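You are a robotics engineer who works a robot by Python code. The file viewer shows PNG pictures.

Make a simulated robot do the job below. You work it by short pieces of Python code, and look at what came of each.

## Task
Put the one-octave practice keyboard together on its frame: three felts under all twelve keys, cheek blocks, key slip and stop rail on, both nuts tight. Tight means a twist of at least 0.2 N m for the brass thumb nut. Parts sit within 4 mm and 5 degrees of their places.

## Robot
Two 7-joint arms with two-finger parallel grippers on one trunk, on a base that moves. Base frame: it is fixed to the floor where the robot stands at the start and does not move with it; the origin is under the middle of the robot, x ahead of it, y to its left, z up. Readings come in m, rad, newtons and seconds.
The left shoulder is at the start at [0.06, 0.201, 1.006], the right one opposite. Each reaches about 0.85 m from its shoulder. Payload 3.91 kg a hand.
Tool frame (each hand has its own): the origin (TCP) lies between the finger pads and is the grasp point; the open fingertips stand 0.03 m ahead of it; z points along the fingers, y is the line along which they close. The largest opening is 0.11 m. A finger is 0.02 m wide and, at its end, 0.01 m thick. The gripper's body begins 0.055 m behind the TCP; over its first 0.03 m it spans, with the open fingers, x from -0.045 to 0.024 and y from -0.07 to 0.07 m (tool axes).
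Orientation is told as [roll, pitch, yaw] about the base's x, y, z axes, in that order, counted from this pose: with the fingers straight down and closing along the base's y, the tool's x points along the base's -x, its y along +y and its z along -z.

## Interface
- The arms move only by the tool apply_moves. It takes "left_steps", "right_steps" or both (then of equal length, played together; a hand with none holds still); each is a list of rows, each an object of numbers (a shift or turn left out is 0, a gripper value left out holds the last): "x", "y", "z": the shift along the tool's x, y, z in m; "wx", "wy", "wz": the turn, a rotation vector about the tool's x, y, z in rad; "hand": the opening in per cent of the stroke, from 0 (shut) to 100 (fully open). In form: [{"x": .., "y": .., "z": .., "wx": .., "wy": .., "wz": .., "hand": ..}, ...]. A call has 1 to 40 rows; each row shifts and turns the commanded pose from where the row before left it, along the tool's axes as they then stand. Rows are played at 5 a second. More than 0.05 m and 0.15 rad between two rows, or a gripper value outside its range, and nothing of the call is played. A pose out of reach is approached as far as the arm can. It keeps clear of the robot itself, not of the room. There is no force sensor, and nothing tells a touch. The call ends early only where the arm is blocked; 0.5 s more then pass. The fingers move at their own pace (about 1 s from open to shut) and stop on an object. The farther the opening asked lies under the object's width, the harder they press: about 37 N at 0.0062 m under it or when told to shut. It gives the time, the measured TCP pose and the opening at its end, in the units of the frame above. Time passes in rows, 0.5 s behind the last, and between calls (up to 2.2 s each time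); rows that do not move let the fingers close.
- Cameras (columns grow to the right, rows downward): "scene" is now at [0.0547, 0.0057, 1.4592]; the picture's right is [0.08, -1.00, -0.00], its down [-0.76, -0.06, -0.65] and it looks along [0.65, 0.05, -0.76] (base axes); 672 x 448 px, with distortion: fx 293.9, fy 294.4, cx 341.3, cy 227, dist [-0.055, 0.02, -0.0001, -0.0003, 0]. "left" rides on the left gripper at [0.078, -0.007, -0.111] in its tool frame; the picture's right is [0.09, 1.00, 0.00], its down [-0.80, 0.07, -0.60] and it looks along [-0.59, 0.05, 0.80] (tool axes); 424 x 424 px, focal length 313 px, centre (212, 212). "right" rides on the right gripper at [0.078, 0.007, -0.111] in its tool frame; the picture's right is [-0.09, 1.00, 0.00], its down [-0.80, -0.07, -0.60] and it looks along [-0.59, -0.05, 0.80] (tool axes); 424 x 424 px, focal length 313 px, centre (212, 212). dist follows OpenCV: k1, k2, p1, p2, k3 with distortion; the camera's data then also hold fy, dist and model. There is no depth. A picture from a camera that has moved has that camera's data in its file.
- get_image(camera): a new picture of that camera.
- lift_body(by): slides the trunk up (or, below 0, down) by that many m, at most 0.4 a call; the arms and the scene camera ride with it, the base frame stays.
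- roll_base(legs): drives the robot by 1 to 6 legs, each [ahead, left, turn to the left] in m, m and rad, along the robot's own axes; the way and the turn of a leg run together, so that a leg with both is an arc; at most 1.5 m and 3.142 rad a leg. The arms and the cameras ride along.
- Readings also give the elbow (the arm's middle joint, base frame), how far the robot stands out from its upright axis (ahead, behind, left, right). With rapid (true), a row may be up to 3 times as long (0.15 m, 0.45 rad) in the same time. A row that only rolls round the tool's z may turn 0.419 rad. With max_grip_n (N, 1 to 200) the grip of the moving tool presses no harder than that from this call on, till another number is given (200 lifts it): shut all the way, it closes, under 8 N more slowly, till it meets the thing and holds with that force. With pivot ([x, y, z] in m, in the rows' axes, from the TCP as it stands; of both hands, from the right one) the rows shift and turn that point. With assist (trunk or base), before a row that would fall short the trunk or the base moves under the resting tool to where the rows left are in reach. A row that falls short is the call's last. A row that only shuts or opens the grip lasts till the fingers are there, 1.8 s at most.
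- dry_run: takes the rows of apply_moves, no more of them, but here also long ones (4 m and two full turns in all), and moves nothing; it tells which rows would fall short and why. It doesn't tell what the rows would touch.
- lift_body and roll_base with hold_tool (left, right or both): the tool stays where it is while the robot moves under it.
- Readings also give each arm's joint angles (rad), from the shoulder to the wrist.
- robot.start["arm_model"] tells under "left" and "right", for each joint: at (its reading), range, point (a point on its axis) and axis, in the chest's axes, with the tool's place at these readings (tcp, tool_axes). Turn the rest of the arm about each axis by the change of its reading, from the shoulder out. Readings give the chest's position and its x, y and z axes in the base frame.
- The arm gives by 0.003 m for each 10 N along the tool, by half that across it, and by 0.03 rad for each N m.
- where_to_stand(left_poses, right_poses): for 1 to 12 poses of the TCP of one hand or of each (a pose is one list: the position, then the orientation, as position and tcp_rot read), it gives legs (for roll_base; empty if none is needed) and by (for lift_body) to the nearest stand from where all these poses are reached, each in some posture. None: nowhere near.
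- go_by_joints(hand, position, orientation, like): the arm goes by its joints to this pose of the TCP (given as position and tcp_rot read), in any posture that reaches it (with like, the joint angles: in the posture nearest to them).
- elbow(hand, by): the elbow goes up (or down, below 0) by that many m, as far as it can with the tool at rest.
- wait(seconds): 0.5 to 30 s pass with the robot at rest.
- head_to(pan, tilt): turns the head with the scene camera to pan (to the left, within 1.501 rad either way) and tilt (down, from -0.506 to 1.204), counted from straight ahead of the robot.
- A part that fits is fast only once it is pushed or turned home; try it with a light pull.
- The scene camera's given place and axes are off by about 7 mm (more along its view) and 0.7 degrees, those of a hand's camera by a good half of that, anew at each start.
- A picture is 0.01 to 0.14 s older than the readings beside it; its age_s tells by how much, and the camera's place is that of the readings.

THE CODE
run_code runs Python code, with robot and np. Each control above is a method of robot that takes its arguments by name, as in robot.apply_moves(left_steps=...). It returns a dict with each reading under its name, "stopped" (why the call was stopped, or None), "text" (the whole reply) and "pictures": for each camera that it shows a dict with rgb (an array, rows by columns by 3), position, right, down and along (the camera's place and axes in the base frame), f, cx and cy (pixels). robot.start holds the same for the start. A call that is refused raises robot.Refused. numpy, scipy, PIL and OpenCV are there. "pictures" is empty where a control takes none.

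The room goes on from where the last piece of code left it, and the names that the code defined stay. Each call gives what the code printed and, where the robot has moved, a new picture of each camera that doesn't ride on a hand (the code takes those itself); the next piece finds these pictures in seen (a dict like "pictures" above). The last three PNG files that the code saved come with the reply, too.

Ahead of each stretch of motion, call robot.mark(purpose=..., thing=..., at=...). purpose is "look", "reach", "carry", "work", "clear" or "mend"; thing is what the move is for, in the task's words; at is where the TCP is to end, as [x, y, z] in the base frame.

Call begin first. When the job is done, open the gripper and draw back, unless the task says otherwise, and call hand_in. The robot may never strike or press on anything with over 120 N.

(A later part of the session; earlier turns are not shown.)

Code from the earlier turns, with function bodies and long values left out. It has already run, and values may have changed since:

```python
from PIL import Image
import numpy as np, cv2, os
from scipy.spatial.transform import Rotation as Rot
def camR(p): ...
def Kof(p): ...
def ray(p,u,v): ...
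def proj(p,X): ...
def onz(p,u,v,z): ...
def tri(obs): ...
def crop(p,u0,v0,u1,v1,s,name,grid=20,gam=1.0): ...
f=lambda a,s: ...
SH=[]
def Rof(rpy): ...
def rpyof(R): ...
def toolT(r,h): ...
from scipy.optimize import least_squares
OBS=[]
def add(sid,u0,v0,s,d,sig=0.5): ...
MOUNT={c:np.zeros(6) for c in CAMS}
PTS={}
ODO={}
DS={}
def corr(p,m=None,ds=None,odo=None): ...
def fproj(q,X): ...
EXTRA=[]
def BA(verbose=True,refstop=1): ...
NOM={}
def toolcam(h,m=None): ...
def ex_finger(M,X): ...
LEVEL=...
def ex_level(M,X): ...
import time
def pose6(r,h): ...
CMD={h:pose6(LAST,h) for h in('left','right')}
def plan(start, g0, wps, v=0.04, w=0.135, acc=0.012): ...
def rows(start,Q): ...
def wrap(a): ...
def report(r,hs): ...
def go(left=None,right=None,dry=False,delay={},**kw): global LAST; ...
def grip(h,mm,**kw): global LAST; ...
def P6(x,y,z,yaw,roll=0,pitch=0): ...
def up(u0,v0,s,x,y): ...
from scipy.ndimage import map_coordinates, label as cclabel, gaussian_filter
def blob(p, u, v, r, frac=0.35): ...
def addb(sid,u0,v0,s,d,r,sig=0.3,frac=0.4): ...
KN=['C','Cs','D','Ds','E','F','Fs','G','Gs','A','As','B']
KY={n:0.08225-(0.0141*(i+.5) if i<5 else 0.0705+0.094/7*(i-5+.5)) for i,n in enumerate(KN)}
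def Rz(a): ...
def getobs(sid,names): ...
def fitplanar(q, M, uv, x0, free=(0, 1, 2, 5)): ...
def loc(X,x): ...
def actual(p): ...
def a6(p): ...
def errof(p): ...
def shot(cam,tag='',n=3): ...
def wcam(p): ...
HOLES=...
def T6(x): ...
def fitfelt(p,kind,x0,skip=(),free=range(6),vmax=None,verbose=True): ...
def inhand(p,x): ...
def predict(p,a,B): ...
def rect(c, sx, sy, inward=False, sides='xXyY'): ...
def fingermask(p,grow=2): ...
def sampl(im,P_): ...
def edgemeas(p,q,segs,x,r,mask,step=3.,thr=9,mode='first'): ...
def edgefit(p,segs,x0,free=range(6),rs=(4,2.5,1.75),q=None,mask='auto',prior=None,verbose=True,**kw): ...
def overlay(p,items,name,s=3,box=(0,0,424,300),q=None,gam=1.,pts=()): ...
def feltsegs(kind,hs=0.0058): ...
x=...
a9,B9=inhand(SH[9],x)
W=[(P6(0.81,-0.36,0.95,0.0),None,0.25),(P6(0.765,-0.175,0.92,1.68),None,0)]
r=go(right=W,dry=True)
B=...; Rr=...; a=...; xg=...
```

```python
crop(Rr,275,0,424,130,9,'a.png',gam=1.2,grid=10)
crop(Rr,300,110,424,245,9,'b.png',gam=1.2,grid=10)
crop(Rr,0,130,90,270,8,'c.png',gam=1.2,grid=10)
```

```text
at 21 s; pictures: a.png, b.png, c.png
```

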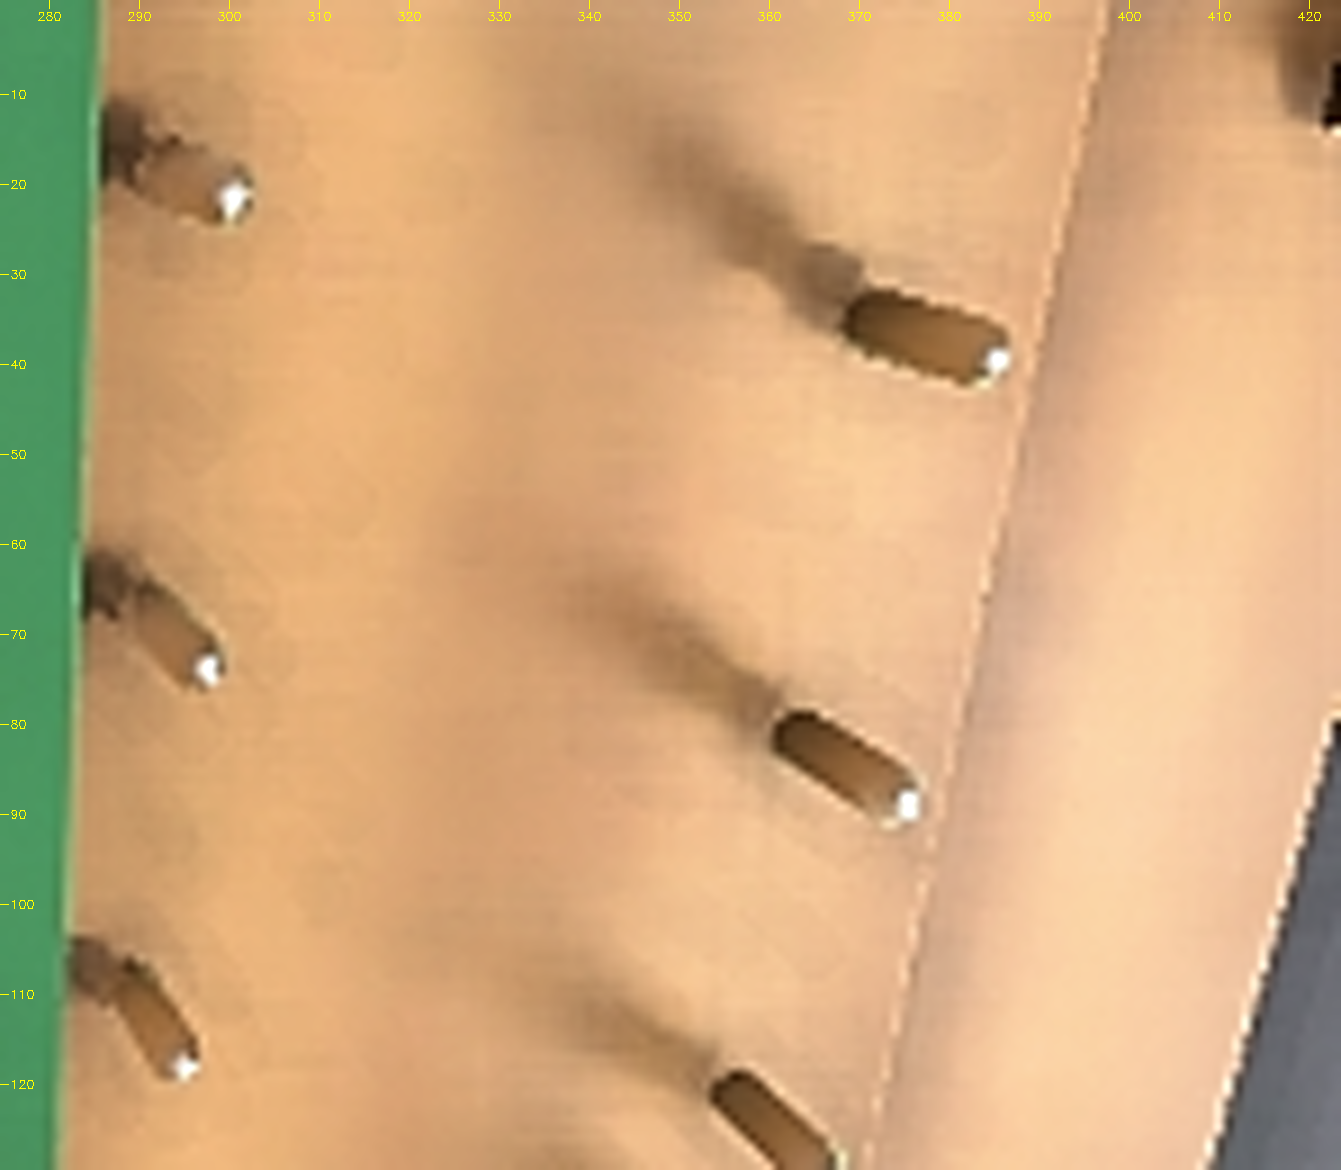

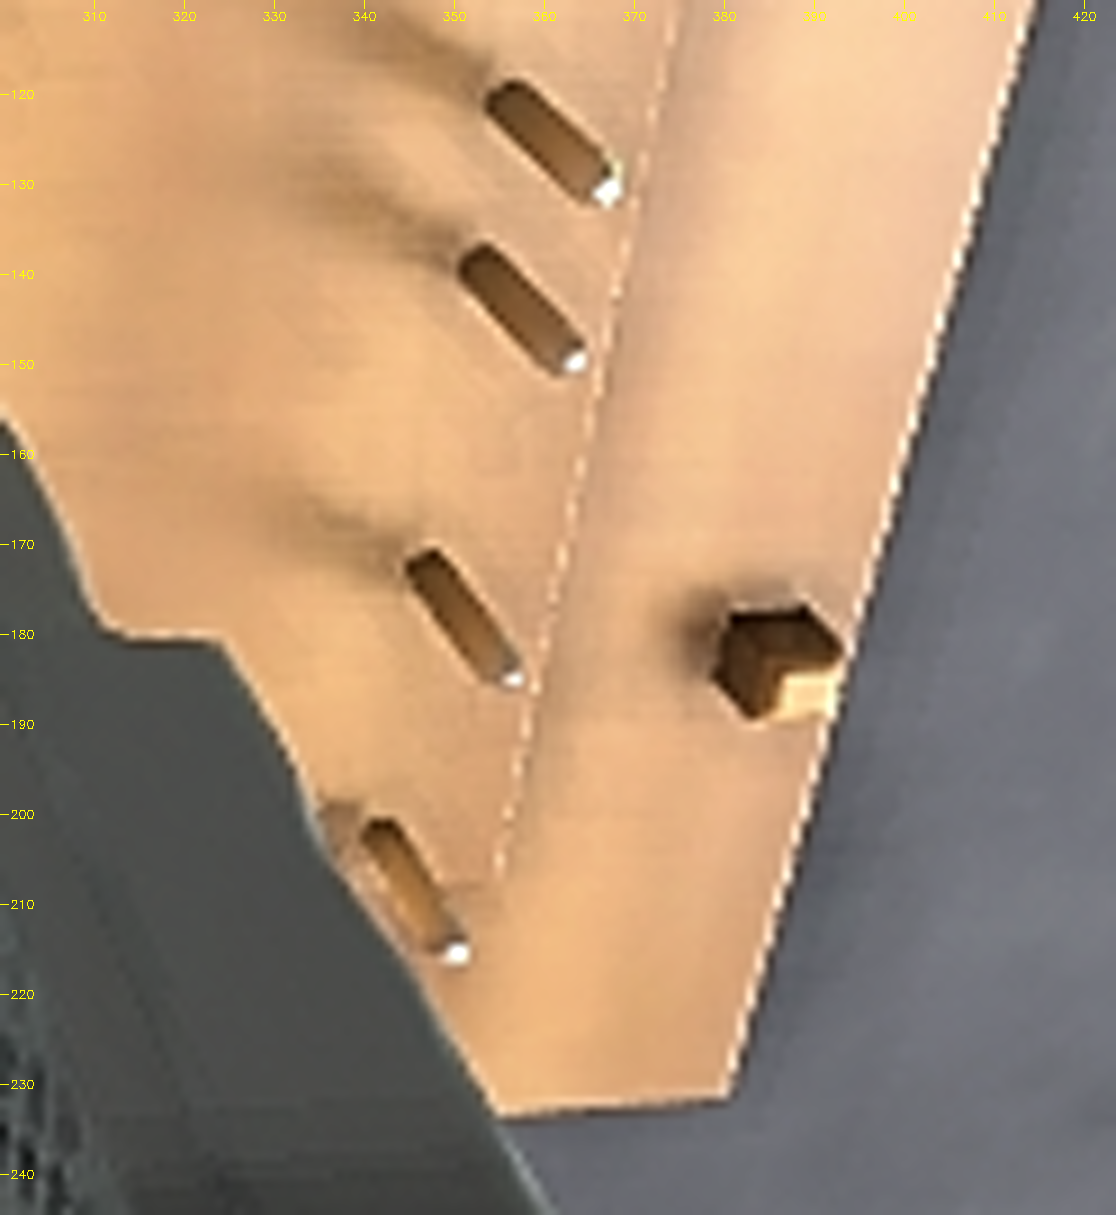

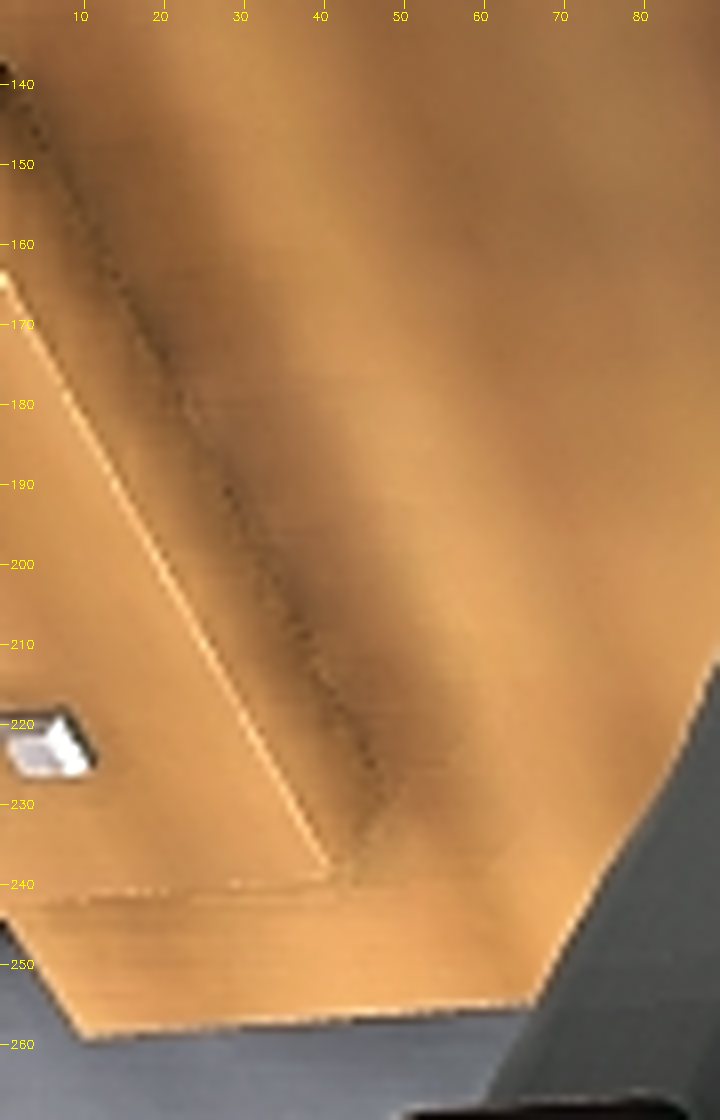

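```python
def updNOM():
    for h in('left','right'):
        ts=[];Rs=[]
        for p in SH:
            if p['cam']==h:
                t,R=toolT(p['last'],h); ts.append(R.T@(p['position']-t)); Rs.append(R.T@camR(p).T)
        NOM[h]=(np.mean(ts,0),Rot.from_matrix(Rs).mean().as_matrix()); print(h,NOM[h][0],np.std(ts,0))
    for p in SH: p.pop('base',None)
updNOM()
def basepose(p):
    if 'base' not in p:
        if p['cam']=='scene': p['base']=(np.array(p['position'],float),camR(p).T)
        else: t,R=actual(p); p['base']=(t+R@NOM[p['cam']][0],R@NOM[p['cam']][1])
    return p['base']
def corr(p,m=None,ds=None,odo=None):
    m=MOUNT[p['cam']] if m is None else m
    if ds is None: ds=DS.get(p['id'],np.zeros(6))
    if odo is None: odo=ODO.get(p['stop'],np.zeros(3))
    t,R=basepose(p)
    t=t+R@m[:3]+ds[:3]; R=Rot.from_rotvec(ds[3:]).as_matrix()@R@Rot.from_rotvec(m[3:]).as_matrix()
    Rz_=Rz(odo[2]); c=np.array([0.25,-0.1,0])
    t=Rz_@(t-c)+c+[odo[0],odo[1],0]; R=Rz_@R
    q=dict(p); q.update(position=t,right=R[:,0],down=R[:,1],along=R[:,2]); return q
add(11,275,0,9,dict(fbA=(876,322),fA=(995,357),fbG=(803,738),fG=(907,803),fAs=(234,198),fGs=(208,669),fFs=(184,1067),fbFs=(133,982)),0.35)
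add(11,300,110,9,dict(fbF=(512,105),fF=(607,189),fbE=(484,266),fE=(574,360),fbD=(428,570),fD=(513,678),fbC=(381,838),fC=(457,952),bdFL=(730,1099),frFL=(497,882),sdL=(808,697)),0.35)
add(11,0,130,8,dict(bdBL=(84,1039),kbFL=(335,877),pegL=(35,757)),0.5)
add(4,60,130,7,dict(kbFL=(1058,678)))
add(4,20,0,6,dict(fbD=(901,160),fbC=(1062,157)),0.7)
LEVEL[3]=['fA','fB','fC','fD','fE','fF','fG','fGs','fFs','fDs','fAs']
def procr(A,Bp):
    ca,cb=A.mean(0),Bp.mean(0);H=(A-ca)[:,:2].T@(Bp-cb)[:,:2]; y=np.arctan2(H[0,1]-H[1,0],H[0,0]+H[1,1]); R=Rz(y); return cb-R@ca,y,(A-ca)@R.T+cb-Bp
FPN=['fA','fB','fC','fD','fE','fF','fG','fGs','fFs','fDs','fAs','fbA','fbB','fbC','fbD','fbE','fbF','fbG','fbFs','fbGs']
def framefit(X):
    P_=np.array([X(n) for n in FPN]); tip=np.array([not n.startswith('fb') for n in FPN]); h=P_[tip,2].mean()-P_[~tip,2].mean()
    A=np.array([[0.048 if n.endswith('s') else 0,KY[n[2:] if n.startswith('fb') else n[1:]],h*t] for n,t in zip(FPN,tip)])
    return procr(A,P_)+(h,)
GN=['gA','gAs','gC','gCs','gD','gDs','gE','gF','gFs','gG','gGs']
def ex_frame(M,X): return np.r_[framefit(X)[2].ravel(),procr(np.array([HOLES['g'][n[1:]] for n in GN]),np.array([X(n) for n in GN]))[2].ravel()]/0.0001
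EXTRA[:]=[ex_finger,ex_level,ex_frame]
t0=time.time();BA();print(time.time()-t0)
t,y,e,hp=framefit(lambda n:PTS[n]); XF=np.r_[t,0,0,y]; print(XF,np.degrees(y),hp)
for n in ['bdFL','bdFR','bdBL','bdBR','frFL','frFR','sdL','sdR','cdL','cdR','pegL','pegR','kbFL','brFR','stL','stR','stLb','stRb']: print(n,loc(PTS[n],XF)*1000)
```

```text
left [ 0.0783 -0.0072 -0.1118] [0.0006 0.0012 0.0002]
right [ 0.0788  0.0062 -0.1115] [0.0003 0.0009 0.0006]
scene [-0.0087 -0.0058  0.0087  0.0021 -0.0036 -0.0034] +- [0.0017 0.0018 0.0009 0.0022 0.0019 0.0012]
left [ 0.0012 -0.0041  0.003   0.0047 -0.0001 -0.0038] +- [0.0005 0.0004 0.0005 0.0021 0.0021 0.0016]
right [ 0.0014 -0.0001 -0.0017  0.0052 -0.0028  0.0086] +- [0.0004 0.0004 0.0005 0.0016 0.0015 0.0014]
{0: array([-0.0008,  0.0001,  0.0006])}
0 scene rms 0.25 [-0.0001  0.      0.0003  0.     -0.0005  0.0001] []
1 left rms 0.35 [ 0.0001 -0.0002  0.0002 -0.0005 -0.0004 -0.0003] []
2 right rms 0.42 [-0.      0.0002  0.0002  0.0004 -0.0005  0.0004] []
3 scene rms 0.22 [ 0.0001  0.0001 -0.0002 -0.0002  0.0003  0.0003] []
4 left rms 0.26 [-0.0003  0.0001  0.0004  0.0003  0.0002  0.0002] []
5 right rms 0.18 [-0.0007 -0.0002  0.0001 -0.0005  0.0011  0.0002] []
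6 scene rms 0.15 [ 0.      0.     -0.0001  0.0001  0.0001 -0.0003] []
7 left rms 0.17 [-0.     -0.0003 -0.0002 -0.0005 -0.      0.0001] []
8 right rms 0.06 [ 0.0007  0.0007  0.0002  0.0003 -0.0008 -0.0003] []
9 right rms 0.05 [-0.0005 -0.0001 -0.0003  0.0002  0.0004  0.0001] []
11 right rms 0.16 [ 0.0007 -0.0002 -0.0006 -0.0005 -0.0005 -0.0012] []
7.359293222427368
[ 0.6613 -0.1837  0.8173  0.      0.      0.1139] 6.524411649209534 0.018017387703704646
bdFL [-42.4465 115.7534  -5.3669]
bdFR [ -41.8892 -114.5248   -5.2716]
bdBL [313.8426 115.2965  -5.2702]
bdBR [ 313.5846 -116.5006   -5.2975]
frFL [-11.8091  82.2707  -0.9947]
frFR [-11.7416 -81.9069  -1.6868]
sdL [-33.5066  60.582    3.9902]
sdR [-33.1257 -59.7445   2.7037]
cdL [-3.2589 99.4038  4.0285]
cdR [ -2.7144 -98.5856   2.9366]
pegL [281.1533  59.6194  13.2804]
pegR [278.7592 -60.0042  13.2734]
kbFL [260.6601  81.7903   9.1619]
brFR [130.3477 -81.8262   7.9382]
stL [177.6591  98.475   77.6839]
stR [186.6207 -98.9437  65.6819]
stLb [191.3888  98.2981 -13.0384]
stRb [187.8403 -99.0839  -5.7293]
at 21 s; pictures: none, as the robot has not moved
```

```python
OFF={'right':np.array([-.001,-.0004,.002,.0023,0,.0028]),'left':errof(SH[7])*0.5}
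def toolfor(xobj,a,B,near):
    # tool pose that puts the held part (a,B in the tool) at xobj
    t,R=T6(xobj); Rt=R@B.T; r=rpyof(Rt); r[2]=near+wrap(r[2]-near); return np.r_[t-Rt@a,r]
def onframe(x,y,z,XFr=None,pitch=0):
    XFr=XF if XFr is None else XFr
    t,R=T6(XFr); return np.r_[t+R@[x,y,z],Rot.from_matrix(R@Rot.from_rotvec([0,pitch,0]).as_matrix()).as_euler('xyz')]
T=toolfor(onframe(.024,0,.018+.005+.002),a,B,1.68)-OFF['right']; print(T)
robot.mark(purpose='carry',thing='green felt',at=T[:3].tolist())
go(right=[(T+[0.005,0,.025,0,0,0],None,0.03),(T,None,0)],v=0.025,acc=0.007)
Rr=shot('right'); print(Rr['id'],errof(Rr))
xg,_=edgefit(Rr,feltsegs('g',0.0055),predict(Rr,a,B)); a,B=inhand(Rr,xg); print(a,B); print('felt in frame',loc(xg[:3],XF)*1000,(xg[3:]-XF[3:])*1000)
crop(Rr,0,0,424,300,3,'r.png',gam=0.9)
```

```text
[ 0.6859 -0.1809  0.8618 -0.0022 -0.0012  1.6852]
right t 23.3 at [ 0.6861 -0.1811  0.8637  0.001  -0.003   1.685 ] err mm/mrad [ 0.2 -0.2  1.9  3.2 -1.8 -0.2] grip 0.0671 J [-0.209, 0.899, 0.08, 1.841, -0.724, 0.625, -0.787] chest z 1.1058
12 [-0.0011 -0.0002  0.0028  0.0028 -0.0011 -0.001 ]
fit [ 0.6853 -0.1809  0.8429  0.002   0.0032  0.1118] n 210 med|e| 0.16 inl 0.93 sd [0.03 0.03 0.07 1.4  2.6  0.51]
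[-0.     -0.0004  0.0217] [[ 0.0016 -1.     -0.0002]
 [-1.     -0.0016 -0.0026]
 [ 0.0026  0.0002 -1.    ]]
felt in frame [24.1237  0.0239 25.681 ] [ 1.9976  3.1701 -2.1076]
at 23 s; pictures: scene, r.png
```

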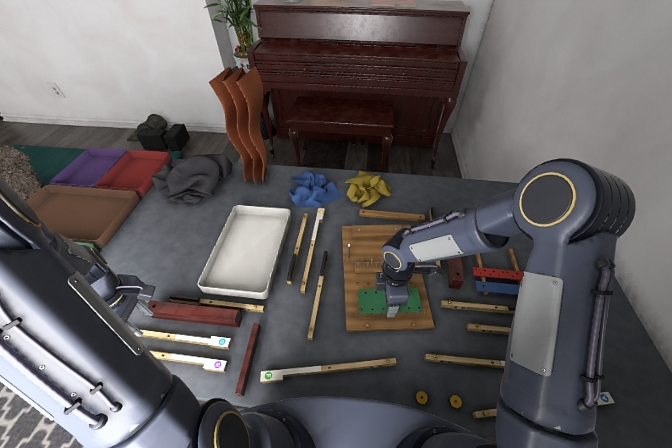

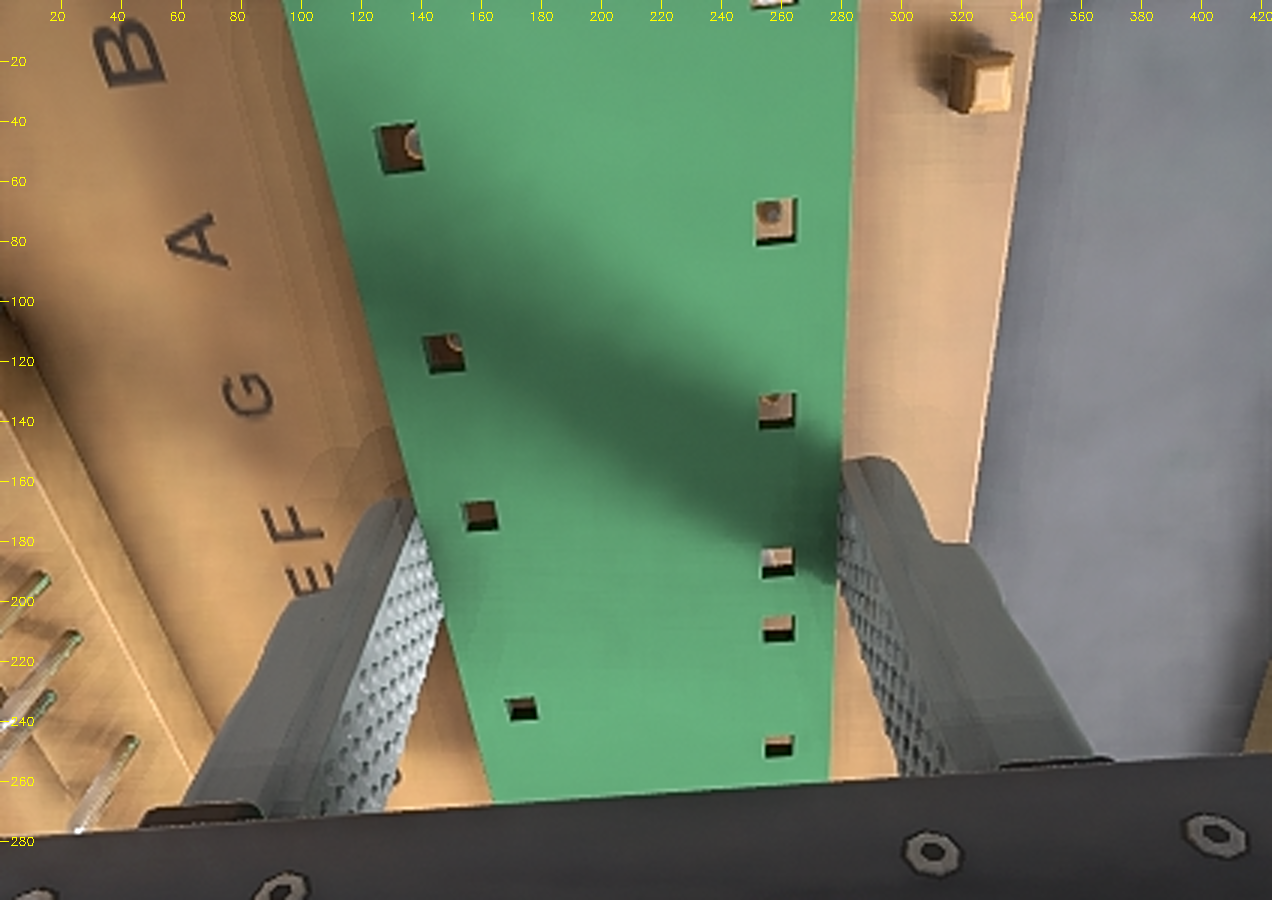

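```python
def pinsegs(x,y,z0,z1): return [(np.array([x,y,z0]),np.array([x,y,z1]),np.array([1.,0,0]))]
def circ(c,r,n=16,inward=False):
    a=np.linspace(0,2*np.pi,n+1);P_=np.array(c)+r*np.c_[np.cos(a),np.sin(a),0*a]
    return [(P_[i],P_[i+1],(-1 if inward else 1)*np.array([np.cos(a[i]+np.pi/n),np.sin(a[i]+np.pi/n),0])) for i in range(n)]
FS=rect([0.1358,0,-.0053],0.356,0.2305)+rect([-.033,-.06,.003],.008,.008)
for n in KN: FS+=circ([.048 if 's' in n else 0,KY[n],.018],0.001,8)
overlay(Rr,[(FS,XF)],'a.png',s=7,box=(180,0,360,150),gam=.8)
overlay(Rr,[(FS,XF)],'b.png',s=9,box=(100,20,180,130),gam=.6)
crop(Rr,0,170,90,290,9,'c.png',grid=10)
```

```text
at 23 s; pictures: a.png, b.png, c.png
```

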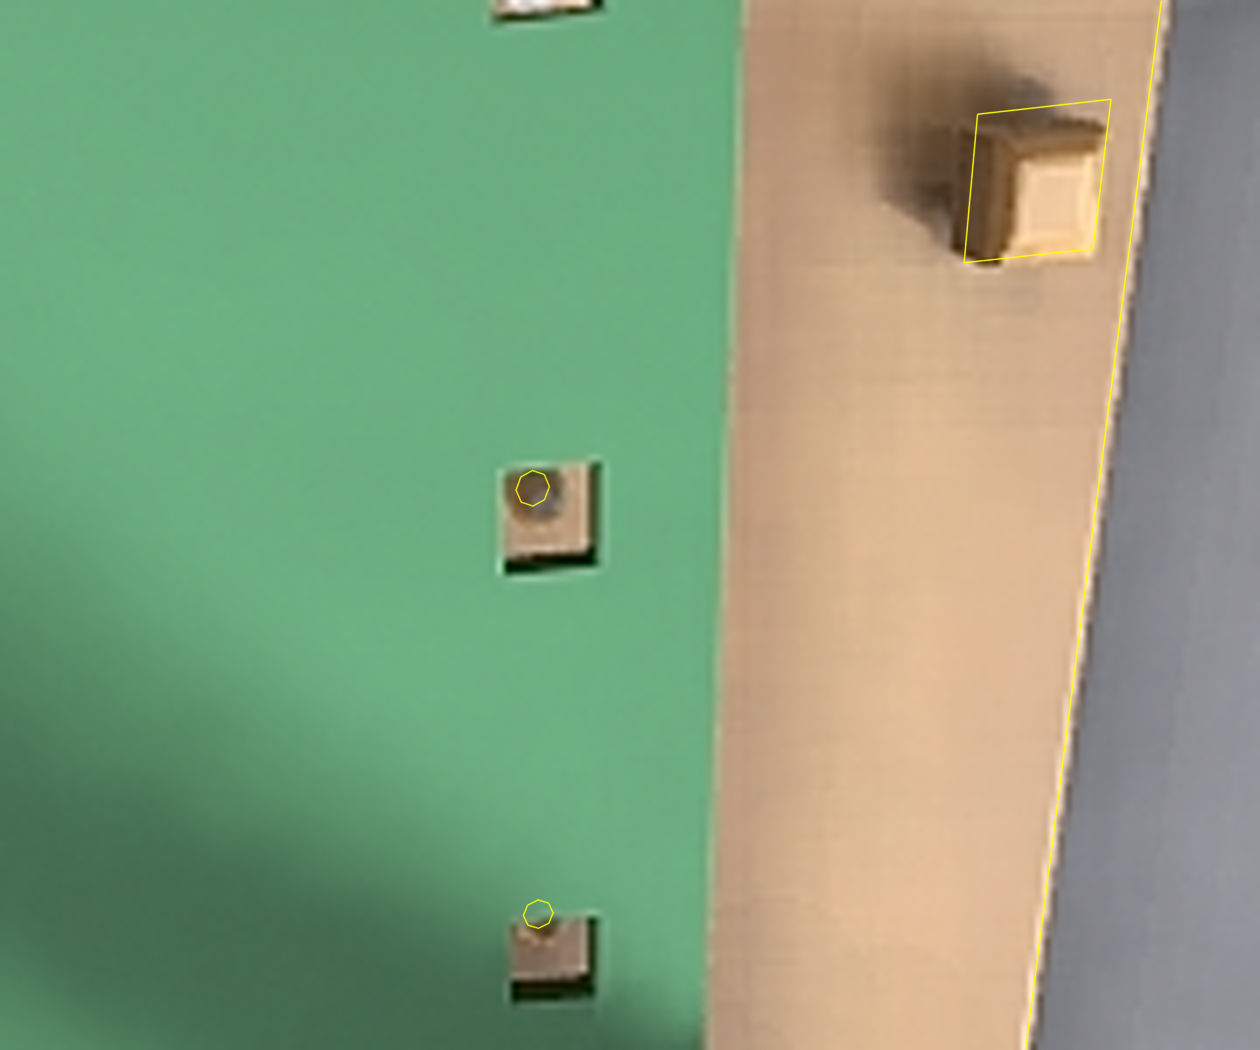

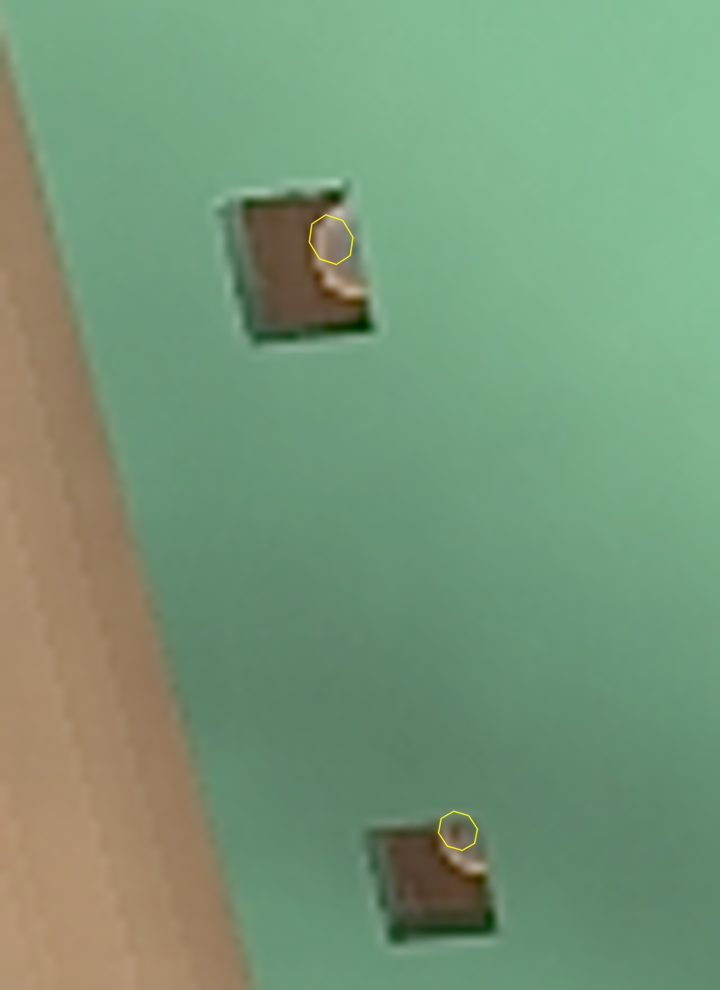

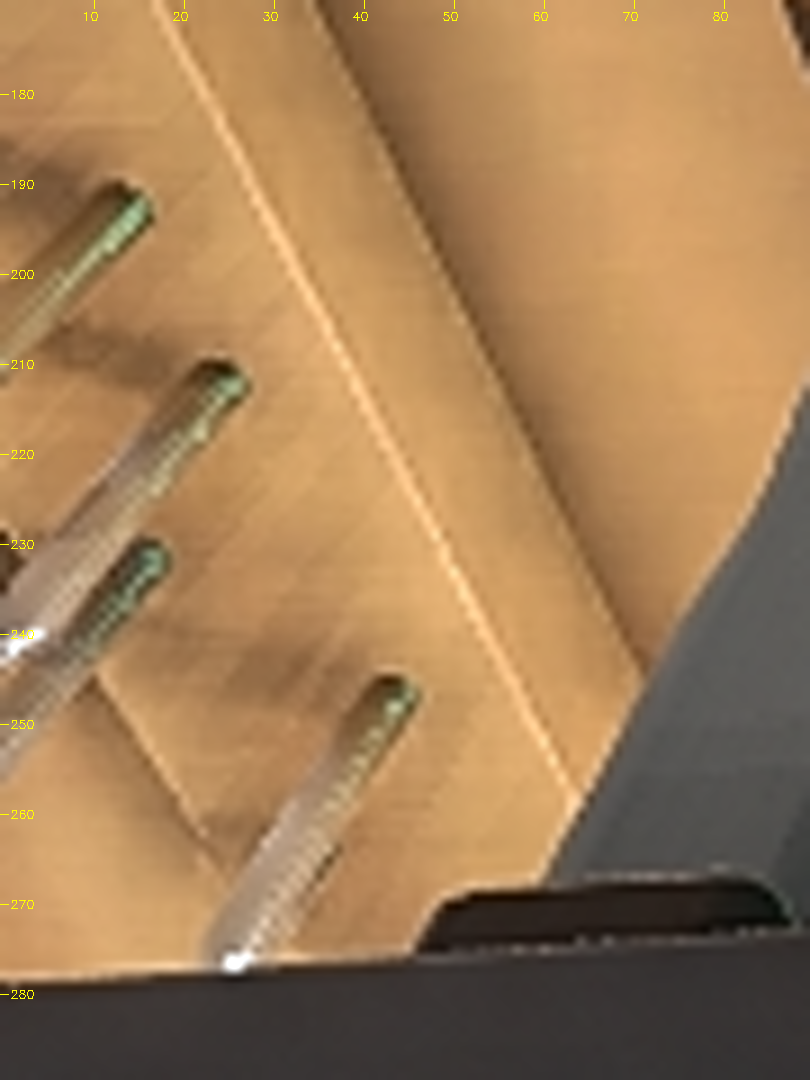

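```python
RF=Rz(XF[5])
def fshift(dx,dy,dz,dyaw=0): return np.r_[RF@[dx,dy,dz],0,0,dyaw]
T=CMD['right']+fshift(-.0004,.0004,-.0197,0.001)
robot.mark(purpose='carry',thing='green felt',at=T[:3].tolist())
go(right=[(CMD['right']+fshift(-.0004,.0004,-.004,0.001),None,0.002),(T,None,0)],v=0.004,acc=0.003)
Rr=shot('right'); print(Rr['id'],errof(Rr))
xg,_=edgefit(Rr,feltsegs('g',0.0055),predict(Rr,a,B)); a2,B2=inhand(Rr,xg); print(a2,B2); print('felt in frame',loc(xg[:3],XF)*1000,(xg[3:]-XF[3:])*1000)
crop(Rr,0,0,424,300,3,'r.png',gam=0.9)
```

```text
right t 24.9 at [ 0.6838 -0.1799  0.8467  0.001  -0.002   1.685 ] err mm/mrad [-1.7  0.6  4.6  3.2 -0.8 -1.2] grip 0.0671 J [-0.213, 0.946, 0.056, 1.833, -0.745, 0.583, -0.766] chest z 1.106
13 [-0.0018 -0.0004  0.004   0.0019 -0.0002 -0.0014]
fit [ 0.6841 -0.1808  0.8246  0.0001 -0.      0.1119] n 202 med|e| 0.18 inl 0.86 sd [0.03 0.04 0.07 1.47 3.49 0.51]
[-0.     -0.0004  0.0215] [[ 0.0021 -1.     -0.0012]
 [-1.     -0.0021 -0.0003]
 [ 0.0003  0.0012 -1.    ]]
felt in frame [22.9696  0.2878  7.3326] [ 0.1239 -0.0326 -1.9363]
at 25 s; pictures: scene, r.png
```

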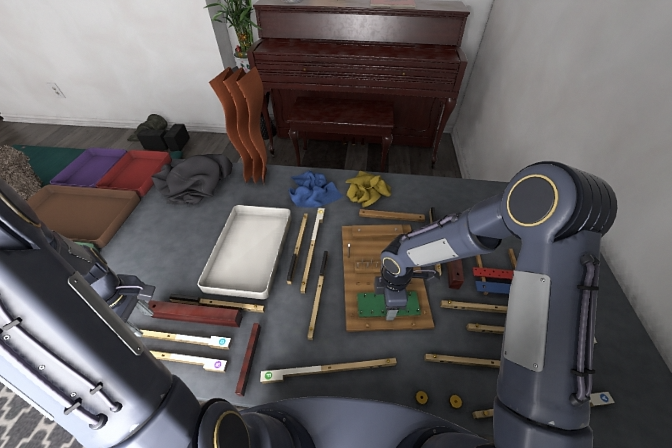

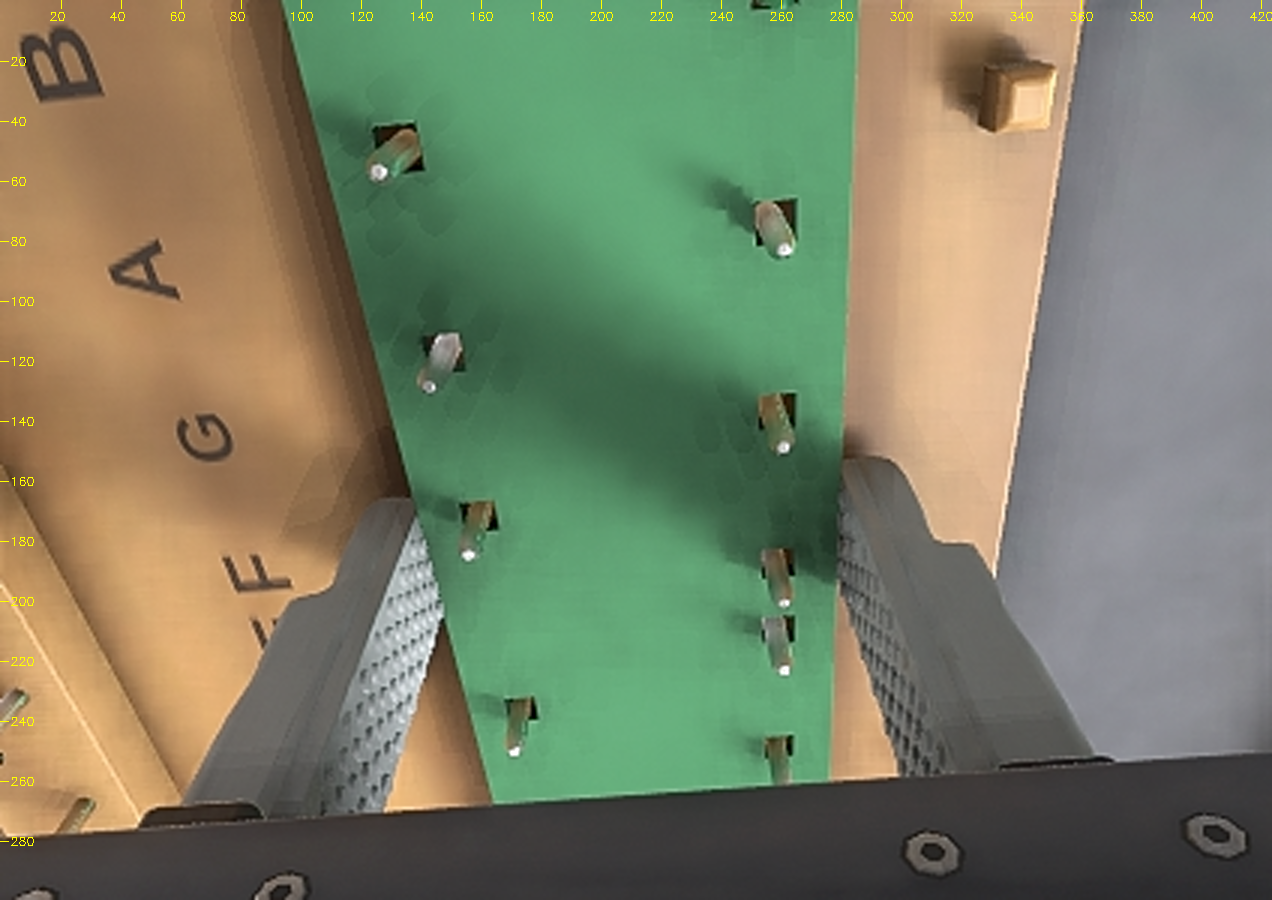

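```python
robot.mark(purpose='clear',thing='green felt',at=CMD['right'][:3].tolist())
grip('right',78)
Rr=shot('right'); print(Rr['id'],errof(Rr))
xg2,_=edgefit(Rr,feltsegs('g',0.0055),xg-[0,0,.006,0,0,0]); print('felt in frame',loc(xg2[:3],XF)*1000,(xg2[3:]-XF[3:])*1000)
overlay(Rr,[(feltsegs('g',0.0055),xg2),(FS,XF)],'r.png')
```

```text
right t 25.9 at [ 0.6857 -0.1811  0.8432 -0.005   0.003   1.687 ] err mm/mrad [ 0.2 -0.6  1.1 -2.8  4.2  0.8] grip 0.0783 J [-0.22, 0.951, 0.049, 1.836, -0.752, 0.574, -0.759] chest z 1.1058
14 [-0.0012  0.0002  0.0016 -0.0015  0.0036 -0.0005]
fit [ 0.6854 -0.1801  0.8206  0.0032 -0.0046  0.1134] n 228 med|e| 0.21 inl 0.79 sd [0.03 0.04 0.08 1.7  3.59 0.51]
felt in frame [24.2925  0.8725  3.316 ] [ 3.1627 -4.5625 -0.4575]
at 26 s; pictures: scene, r.png
```

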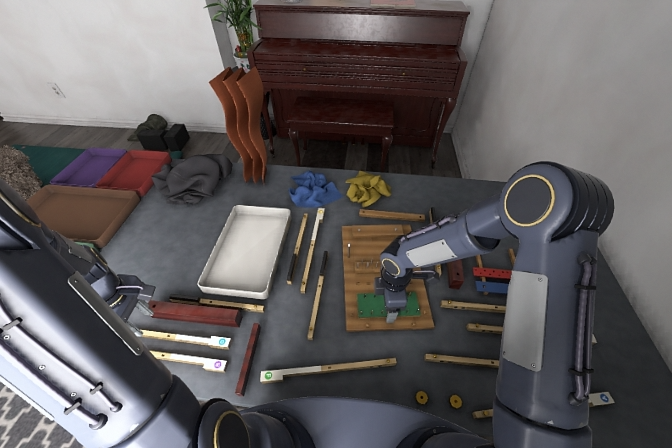

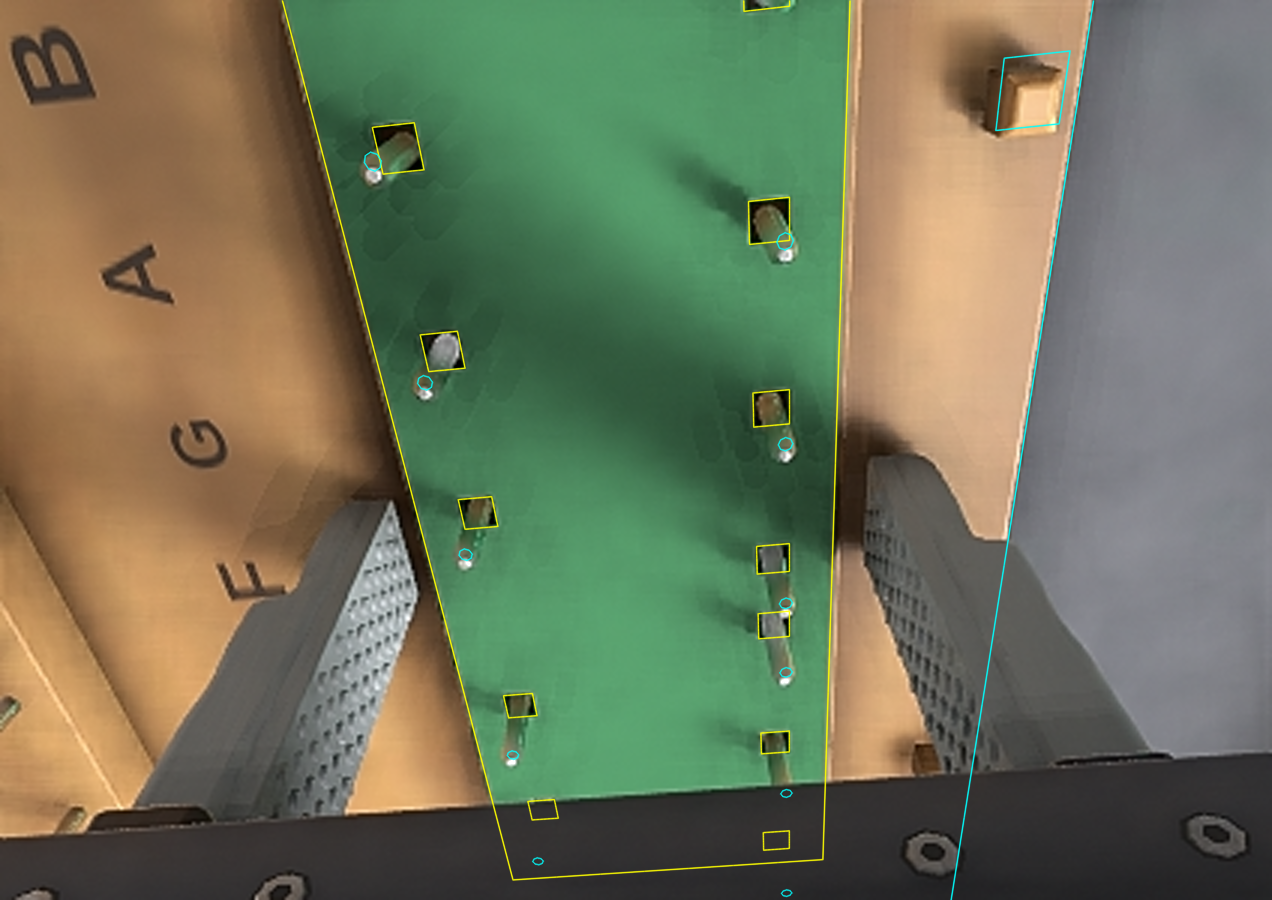

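```python
add(14,0,0,3,dict(fAs=(373,175),fGs=(425,394),fFs=(464,563),fDs=(511,761),fA=(785,255),fG=(785,456),fF=(785,612),fE=(784,680)),0.35)
add(13,0,0,3,dict(fAs=(378,171),fGs=(429,386),fFs=(468,554),fDs=(514,750),fA=(784,249),fG=(783,447),fF=(783,603),fE=(784,670)),0.35)
OFF['right']=np.array([-.0011,-.0003,.002,.001,0,.001])
T=P6(0.8087,-0.5223,0.8162+0.0215,-1.611)-OFF['right']
c=CMD['right']
W=[(c+[0,0,.06,0,0,0],70,0.03),(P6(0.75,-0.36,0.93,0.03),50,0.2),(T+[0,0,.06,0,0,0],38,0.035),(T,38,0)]
r=go(right=W,dry=True)
if 'fall short' not in r['text']:
    robot.mark(purpose='reach',thing='red felt',at=T[:3].tolist())
    go(right=W,acc=0.009)
    Rr=shot('right'); print(Rr['id'],errof(Rr))
    xr,_=edgefit(Rr,feltsegs('r',0.0055),[0.8087,-0.5223,0.8162,0,0,3.102],free=(0,1,2,5)); a,B=inhand(Rr,xr); print(a,B)
    overlay(Rr,[(feltsegs('r',0.0055),xr)],'r.png')
```

```text
30 rows: every row is in reach
right t 33.5 at [ 0.8088 -0.5205  0.8366  0.001  -0.002  -1.609 ] err mm/mrad [-1.   1.5  0.9  2.  -2.   3. ] grip 0.0405 J [0.15, 1.054, -0.538, 1.159, 0.187, 0.855, 1.091] chest z 1.1057
15 [-0.0014  0.0005  0.0018  0.0016 -0.0014  0.0022]
fit [ 0.8093 -0.5218  0.8163  0.      0.      3.1037] n 238 med|e| 0.13 inl 1.0 sd [0.02 0.04 0.08 0.43]
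[-0.0002  0.0009  0.0211] [[-0.0011 -1.     -0.0014]
 [-1.      0.0011  0.0006]
 [-0.0006  0.0014 -1.    ]]
at 34 s; pictures: scene, r.png
```

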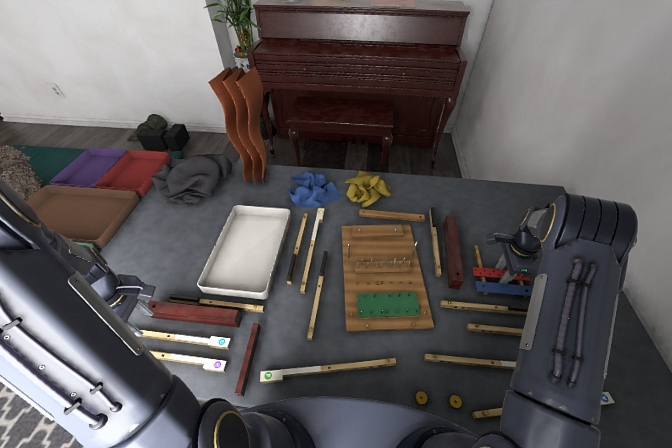

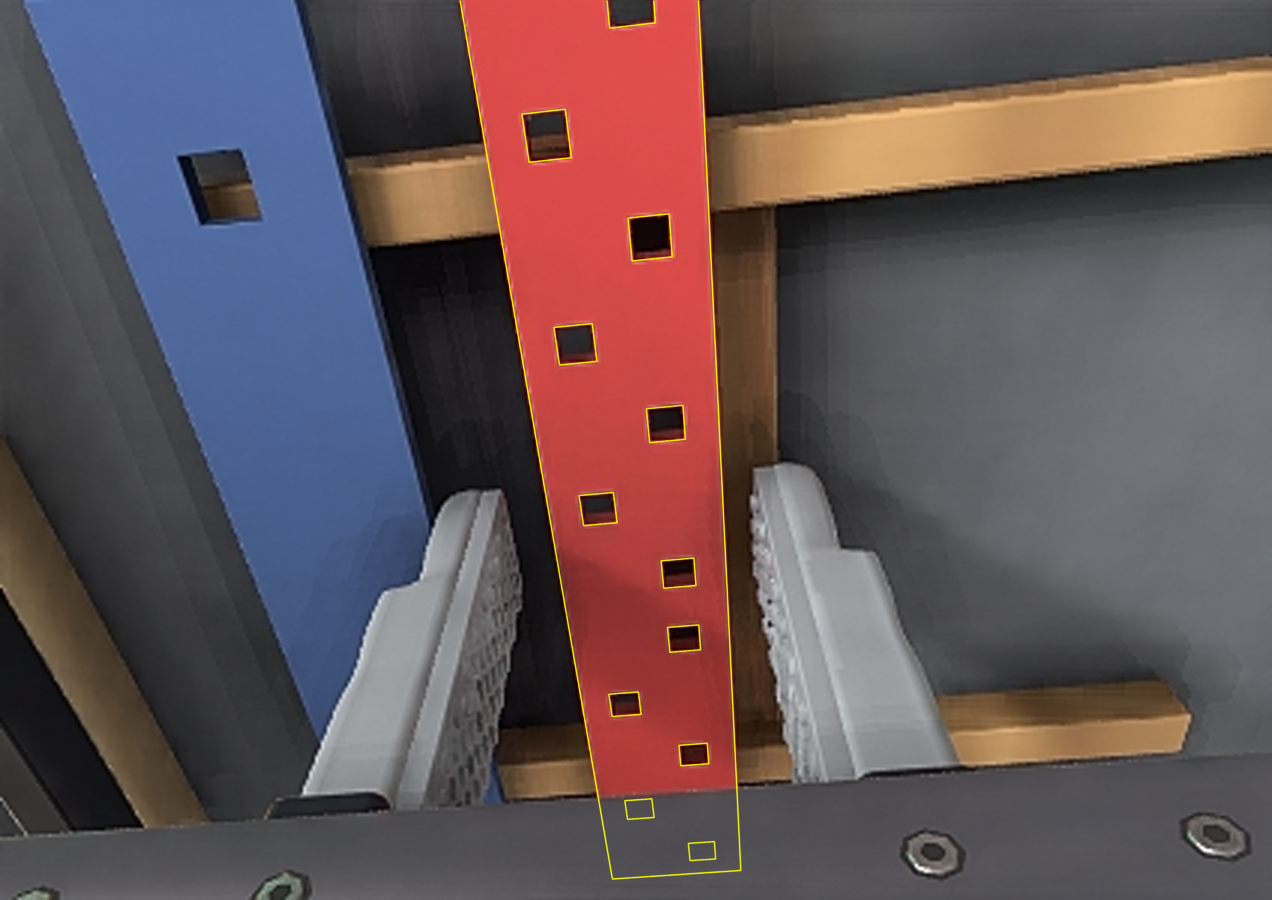

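```python
SHR=Rr
robot.mark(purpose='reach',thing='red felt',at=CMD['right'][:3].tolist())
grip('right',0,max_grip_n=12)
add(12,0,170,9,dict(bbF=(128,207),bbE=(222,383),bbD=(393,698),bbDs=(146,562),bD=(234,963)),0.4)
add(12,0,0,3,dict(sdR=(990,84)),0.4); add(13,0,0,3,dict(sdR=(1026,98)),0.4); add(14,0,0,3,dict(sdR=(1034,100)),0.4)
add(12,180,0,7,dict(fA=(538,497)),0.5)
add(4,60,130,7,dict(bbA=(322,177),bbG=(468,173),bbF=(613,168),bbE=(690,167),bbD=(845,163),bbC=(997,158),bbDs=(773,226)),0.7)
add(5,280,60,6,dict(bB=(315,1028),bAs=(373,1057)))
BA()
t,y,e,hp=framefit(lambda n:PTS[n]); XF=np.r_[t,0,0,y]; print(XF,np.degrees(y),hp)
for n in ['bbF','bbE','bbD','bbDs','bD','sdR','sdL']: print(n,loc(PTS[n],XF)*1000)
q4=corr(SH[4]);q5=corr(SH[5])
def onY(q,u,v,Y,XFr=None):
    XFr=XF if XFr is None else XFr
    o,d=ray(q,u,v); o=loc(o,XFr); d=Rz(XFr[5]).T@d; return o+d*(Y-o[1])/d[1]
def onZ(q,u,v,Z,XFr=None):
    XFr=XF if XFr is None else XFr
    return loc(onz(q,u,v,XFr[2]+Z),XFr)
zt_=loc(PTS['bD'],XF)[2]
for o in OBS:
    if o[0] in(4,5) and o[1] in ['b'+n for n in KN]: print(o[0],o[1],onZ(corr(SH[o[0]]),o[2],o[3],zt_)*1000,KY[o[1][1:]]*1000)
q=wcam(SHR)
for n,(x_,y_) in dict(h1=(177,156),h2=(244,149),h3=(262,219),h4=(197,225),eL1=(24,0),eL2=(322,735),eR1=(294,0),eR2=(424,520)).items(): print(n,onz(q,*up(0,0,3,x_,y_),0.8163))
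```

```text
right t 35.1 at [ 0.8091 -0.5201  0.8365  0.     -0.002  -1.609 ] err mm/mrad [-0.7  1.9  0.8  1.  -2.   3. ] grip 0.0276 J [0.148, 1.056, -0.538, 1.157, 0.187, 0.855, 1.093] chest z 1.1057
scene [-0.009  -0.0062  0.0087  0.0018 -0.0033 -0.0035] +- [0.0016 0.0018 0.0009 0.0022 0.0018 0.0012]
left [ 0.0013 -0.0041  0.0029  0.0046 -0.0004 -0.0036] +- [0.0005 0.0004 0.0005 0.0021 0.0021 0.0015]
right [ 0.0014 -0.0004 -0.0021  0.0041 -0.0029  0.0084] +- [0.0003 0.0003 0.0004 0.0014 0.0014 0.0012]
{0: array([-0.0008,  0.0003,  0.0005])}
0 scene rms 0.25 [-0.0001 -0.      0.0003 -0.     -0.0005  0.    ] []
1 left rms 0.36 [ 0.     -0.0001  0.0002 -0.0005 -0.0005 -0.0002] []
2 right rms 0.41 [-0.      0.0002  0.0002  0.0005 -0.0004  0.0004] [('sdL', [1.4, 0.2])]
3 scene rms 0.22 [ 0.0001  0.0001 -0.0002 -0.0001  0.0004  0.0003] []
4 left rms 0.27 [-0.0004  0.0002  0.0004  0.0005  0.0004  0.0003] []
5 right rms 0.18 [-0.0008 -0.      0.0001  0.      0.0013  0.0003] []
6 scene rms 0.15 [ 0.      0.     -0.0001  0.0001  0.0001 -0.0002] []
7 left rms 0.16 [-0.     -0.0002 -0.0001 -0.0005  0.      0.0001] []
8 right rms 0.06 [ 0.0007  0.0007  0.0002  0.0004 -0.0007 -0.0003] []
9 right rms 0.06 [-0.0005 -0.0001 -0.0003  0.0003  0.0005  0.0001] []
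11 right rms 0.18 [ 0.0004  0.0003 -0.0006 -0.0003 -0.0001 -0.0019] []
12 right rms 0.35 [ 0.0003 -0.0002  0.0005  0.0001 -0.0007 -0.0003] []
13 right rms 0.19 [ 0.0005 -0.0001 -0.0001 -0.0001 -0.0005  0.0005] []
14 right rms 0.22 [-0.0003 -0.0006 -0.0005 -0.      0.0001  0.0004] []
[ 0.6611 -0.1833  0.8177  0.      0.      0.1126] 6.4505164711715 0.018005438571928267
bbF [137.9162   4.5981   9.8198]
bbE [138.2817  18.5486   9.7446]
bbD [138.4757  46.7225  10.0155]
bbDs [150.1029  32.5717  10.1917]
bD [137.9108  46.6389  35.3268]
sdR [-33.3408 -60.2841   2.8973]
sdL [-33.5459  60.4928   4.0931]
4 bA [137.967  -48.7748  35.3268] -48.678571428571416
4 bG [138.4769 -21.9225  35.3268] -21.821428571428562
4 bF [138.0222   4.715   35.3268] 5.035714285714296
4 bE [138.3924  18.8703  35.3268] 18.80000000000001
4 bD [138.7283  46.3511  35.3268] 47.00000000000001
4 bC [138.5187  74.8585  35.3268] 75.2
4 bGs [150.264  -35.5747  35.3268] -35.24999999999999
4 bFs [150.1613  -9.0063  35.3268] -8.392857142857132
4 bDs [150.2515  32.4584  35.3268] 32.900000000000006
4 bCs [150.3973  60.7865  35.3268] 61.1
5 bB [137.9037 -75.6182  35.3268] -75.53571428571428
5 bAs [149.9873 -62.067   35.3268] -62.10714285714285
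h1 [ 0.7581 -0.4551  0.8163]
h2 [ 0.767  -0.4555  0.8163]
h3 [ 0.7662 -0.4639  0.8163]
h4 [ 0.7573 -0.4634  0.8163]
eL1 [ 0.7473 -0.4369  0.8163]
eL2 [ 0.7434 -0.5543  0.8163]
eR1 [ 0.7788 -0.4412  0.8163]
eR2 [ 0.7753 -0.5113  0.8163]
at 35 s; pictures: scene
```

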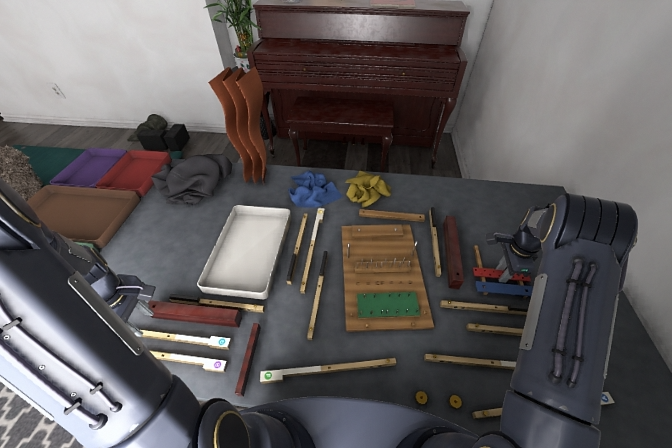

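```python
a=np.array([-.0002,-.0003,.0211]); B=np.array([[0.002,-1,0],[-1,-0.002,0],[0,0,-1.]]); B=Rot.from_matrix(B).as_matrix()
T=toolfor(onframe(.1442,-.0003,.0425),a,B,1.68)-OFF['right']; c=CMD['right']
W=[(c+[0,0,.07,0,0,0],None,0.04),(P6(0.80,-0.36,0.945,0.03),None,0.2),(T+[0,0,.075,0,0,0],None,0.035),(T,None,0)]
r=go(right=W,dry=True)
BP={n:np.array([.1502 if 's' in n else .1382,KY[n]-.0003,.0353]) for n in KN}
if 'fall short' not in r['text']:
    robot.mark(purpose='carry',thing='red felt',at=T[:3].tolist())
    go(right=W,acc=0.008)
    Rr=shot('right'); print(Rr['id'],errof(Rr))
    xr,_=edgefit(Rr,feltsegs('r',0.0055),predict(Rr,a,B)); a,B=inhand(Rr,xr); print(a,B); print('felt in frame',loc(xr[:3],XF)*1000,(xr[3:]-XF[3:])*1000)
    FS=rect([0.1358,0,-.0053],0.356,0.2305)
    for n in KN: FS+=circ([.048 if 's' in n else 0,KY[n],.018],0.001,8)+circ(BP[n],0.001,8)
    overlay(Rr,[(FS,XF)],'r.png')
```

```text
31 rows: every row is in reach
right t 42.6 at [ 0.8035 -0.1672  0.8818 -0.001   0.006   1.683 ] err mm/mrad [-1.7  0.1  2.5  0.   6.  -1.4] grip 0.0276 J [-0.175, 1.065, 0.126, 1.34, -0.585, 0.916, -1.045] chest z 1.1062
16 [-0.0029  0.0002  0.0029  0.0005  0.0053 -0.0023]
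fit [ 0.8027 -0.1667  0.861  -0.001   0.0071  0.1085] n 206 med|e| 0.19 inl 0.83 sd [ 0.03  0.05  0.13  2.55 10.64  0.65]
[-0.0005 -0.0004  0.0211] [[ 0.0027 -1.      0.0044]
 [-1.     -0.0027 -0.0075]
 [ 0.0075 -0.0043 -1.    ]]
felt in frame [142.5729   0.6186  43.3606] [-0.9711  7.0581 -4.0598]
at 43 s; pictures: scene, r.png
```

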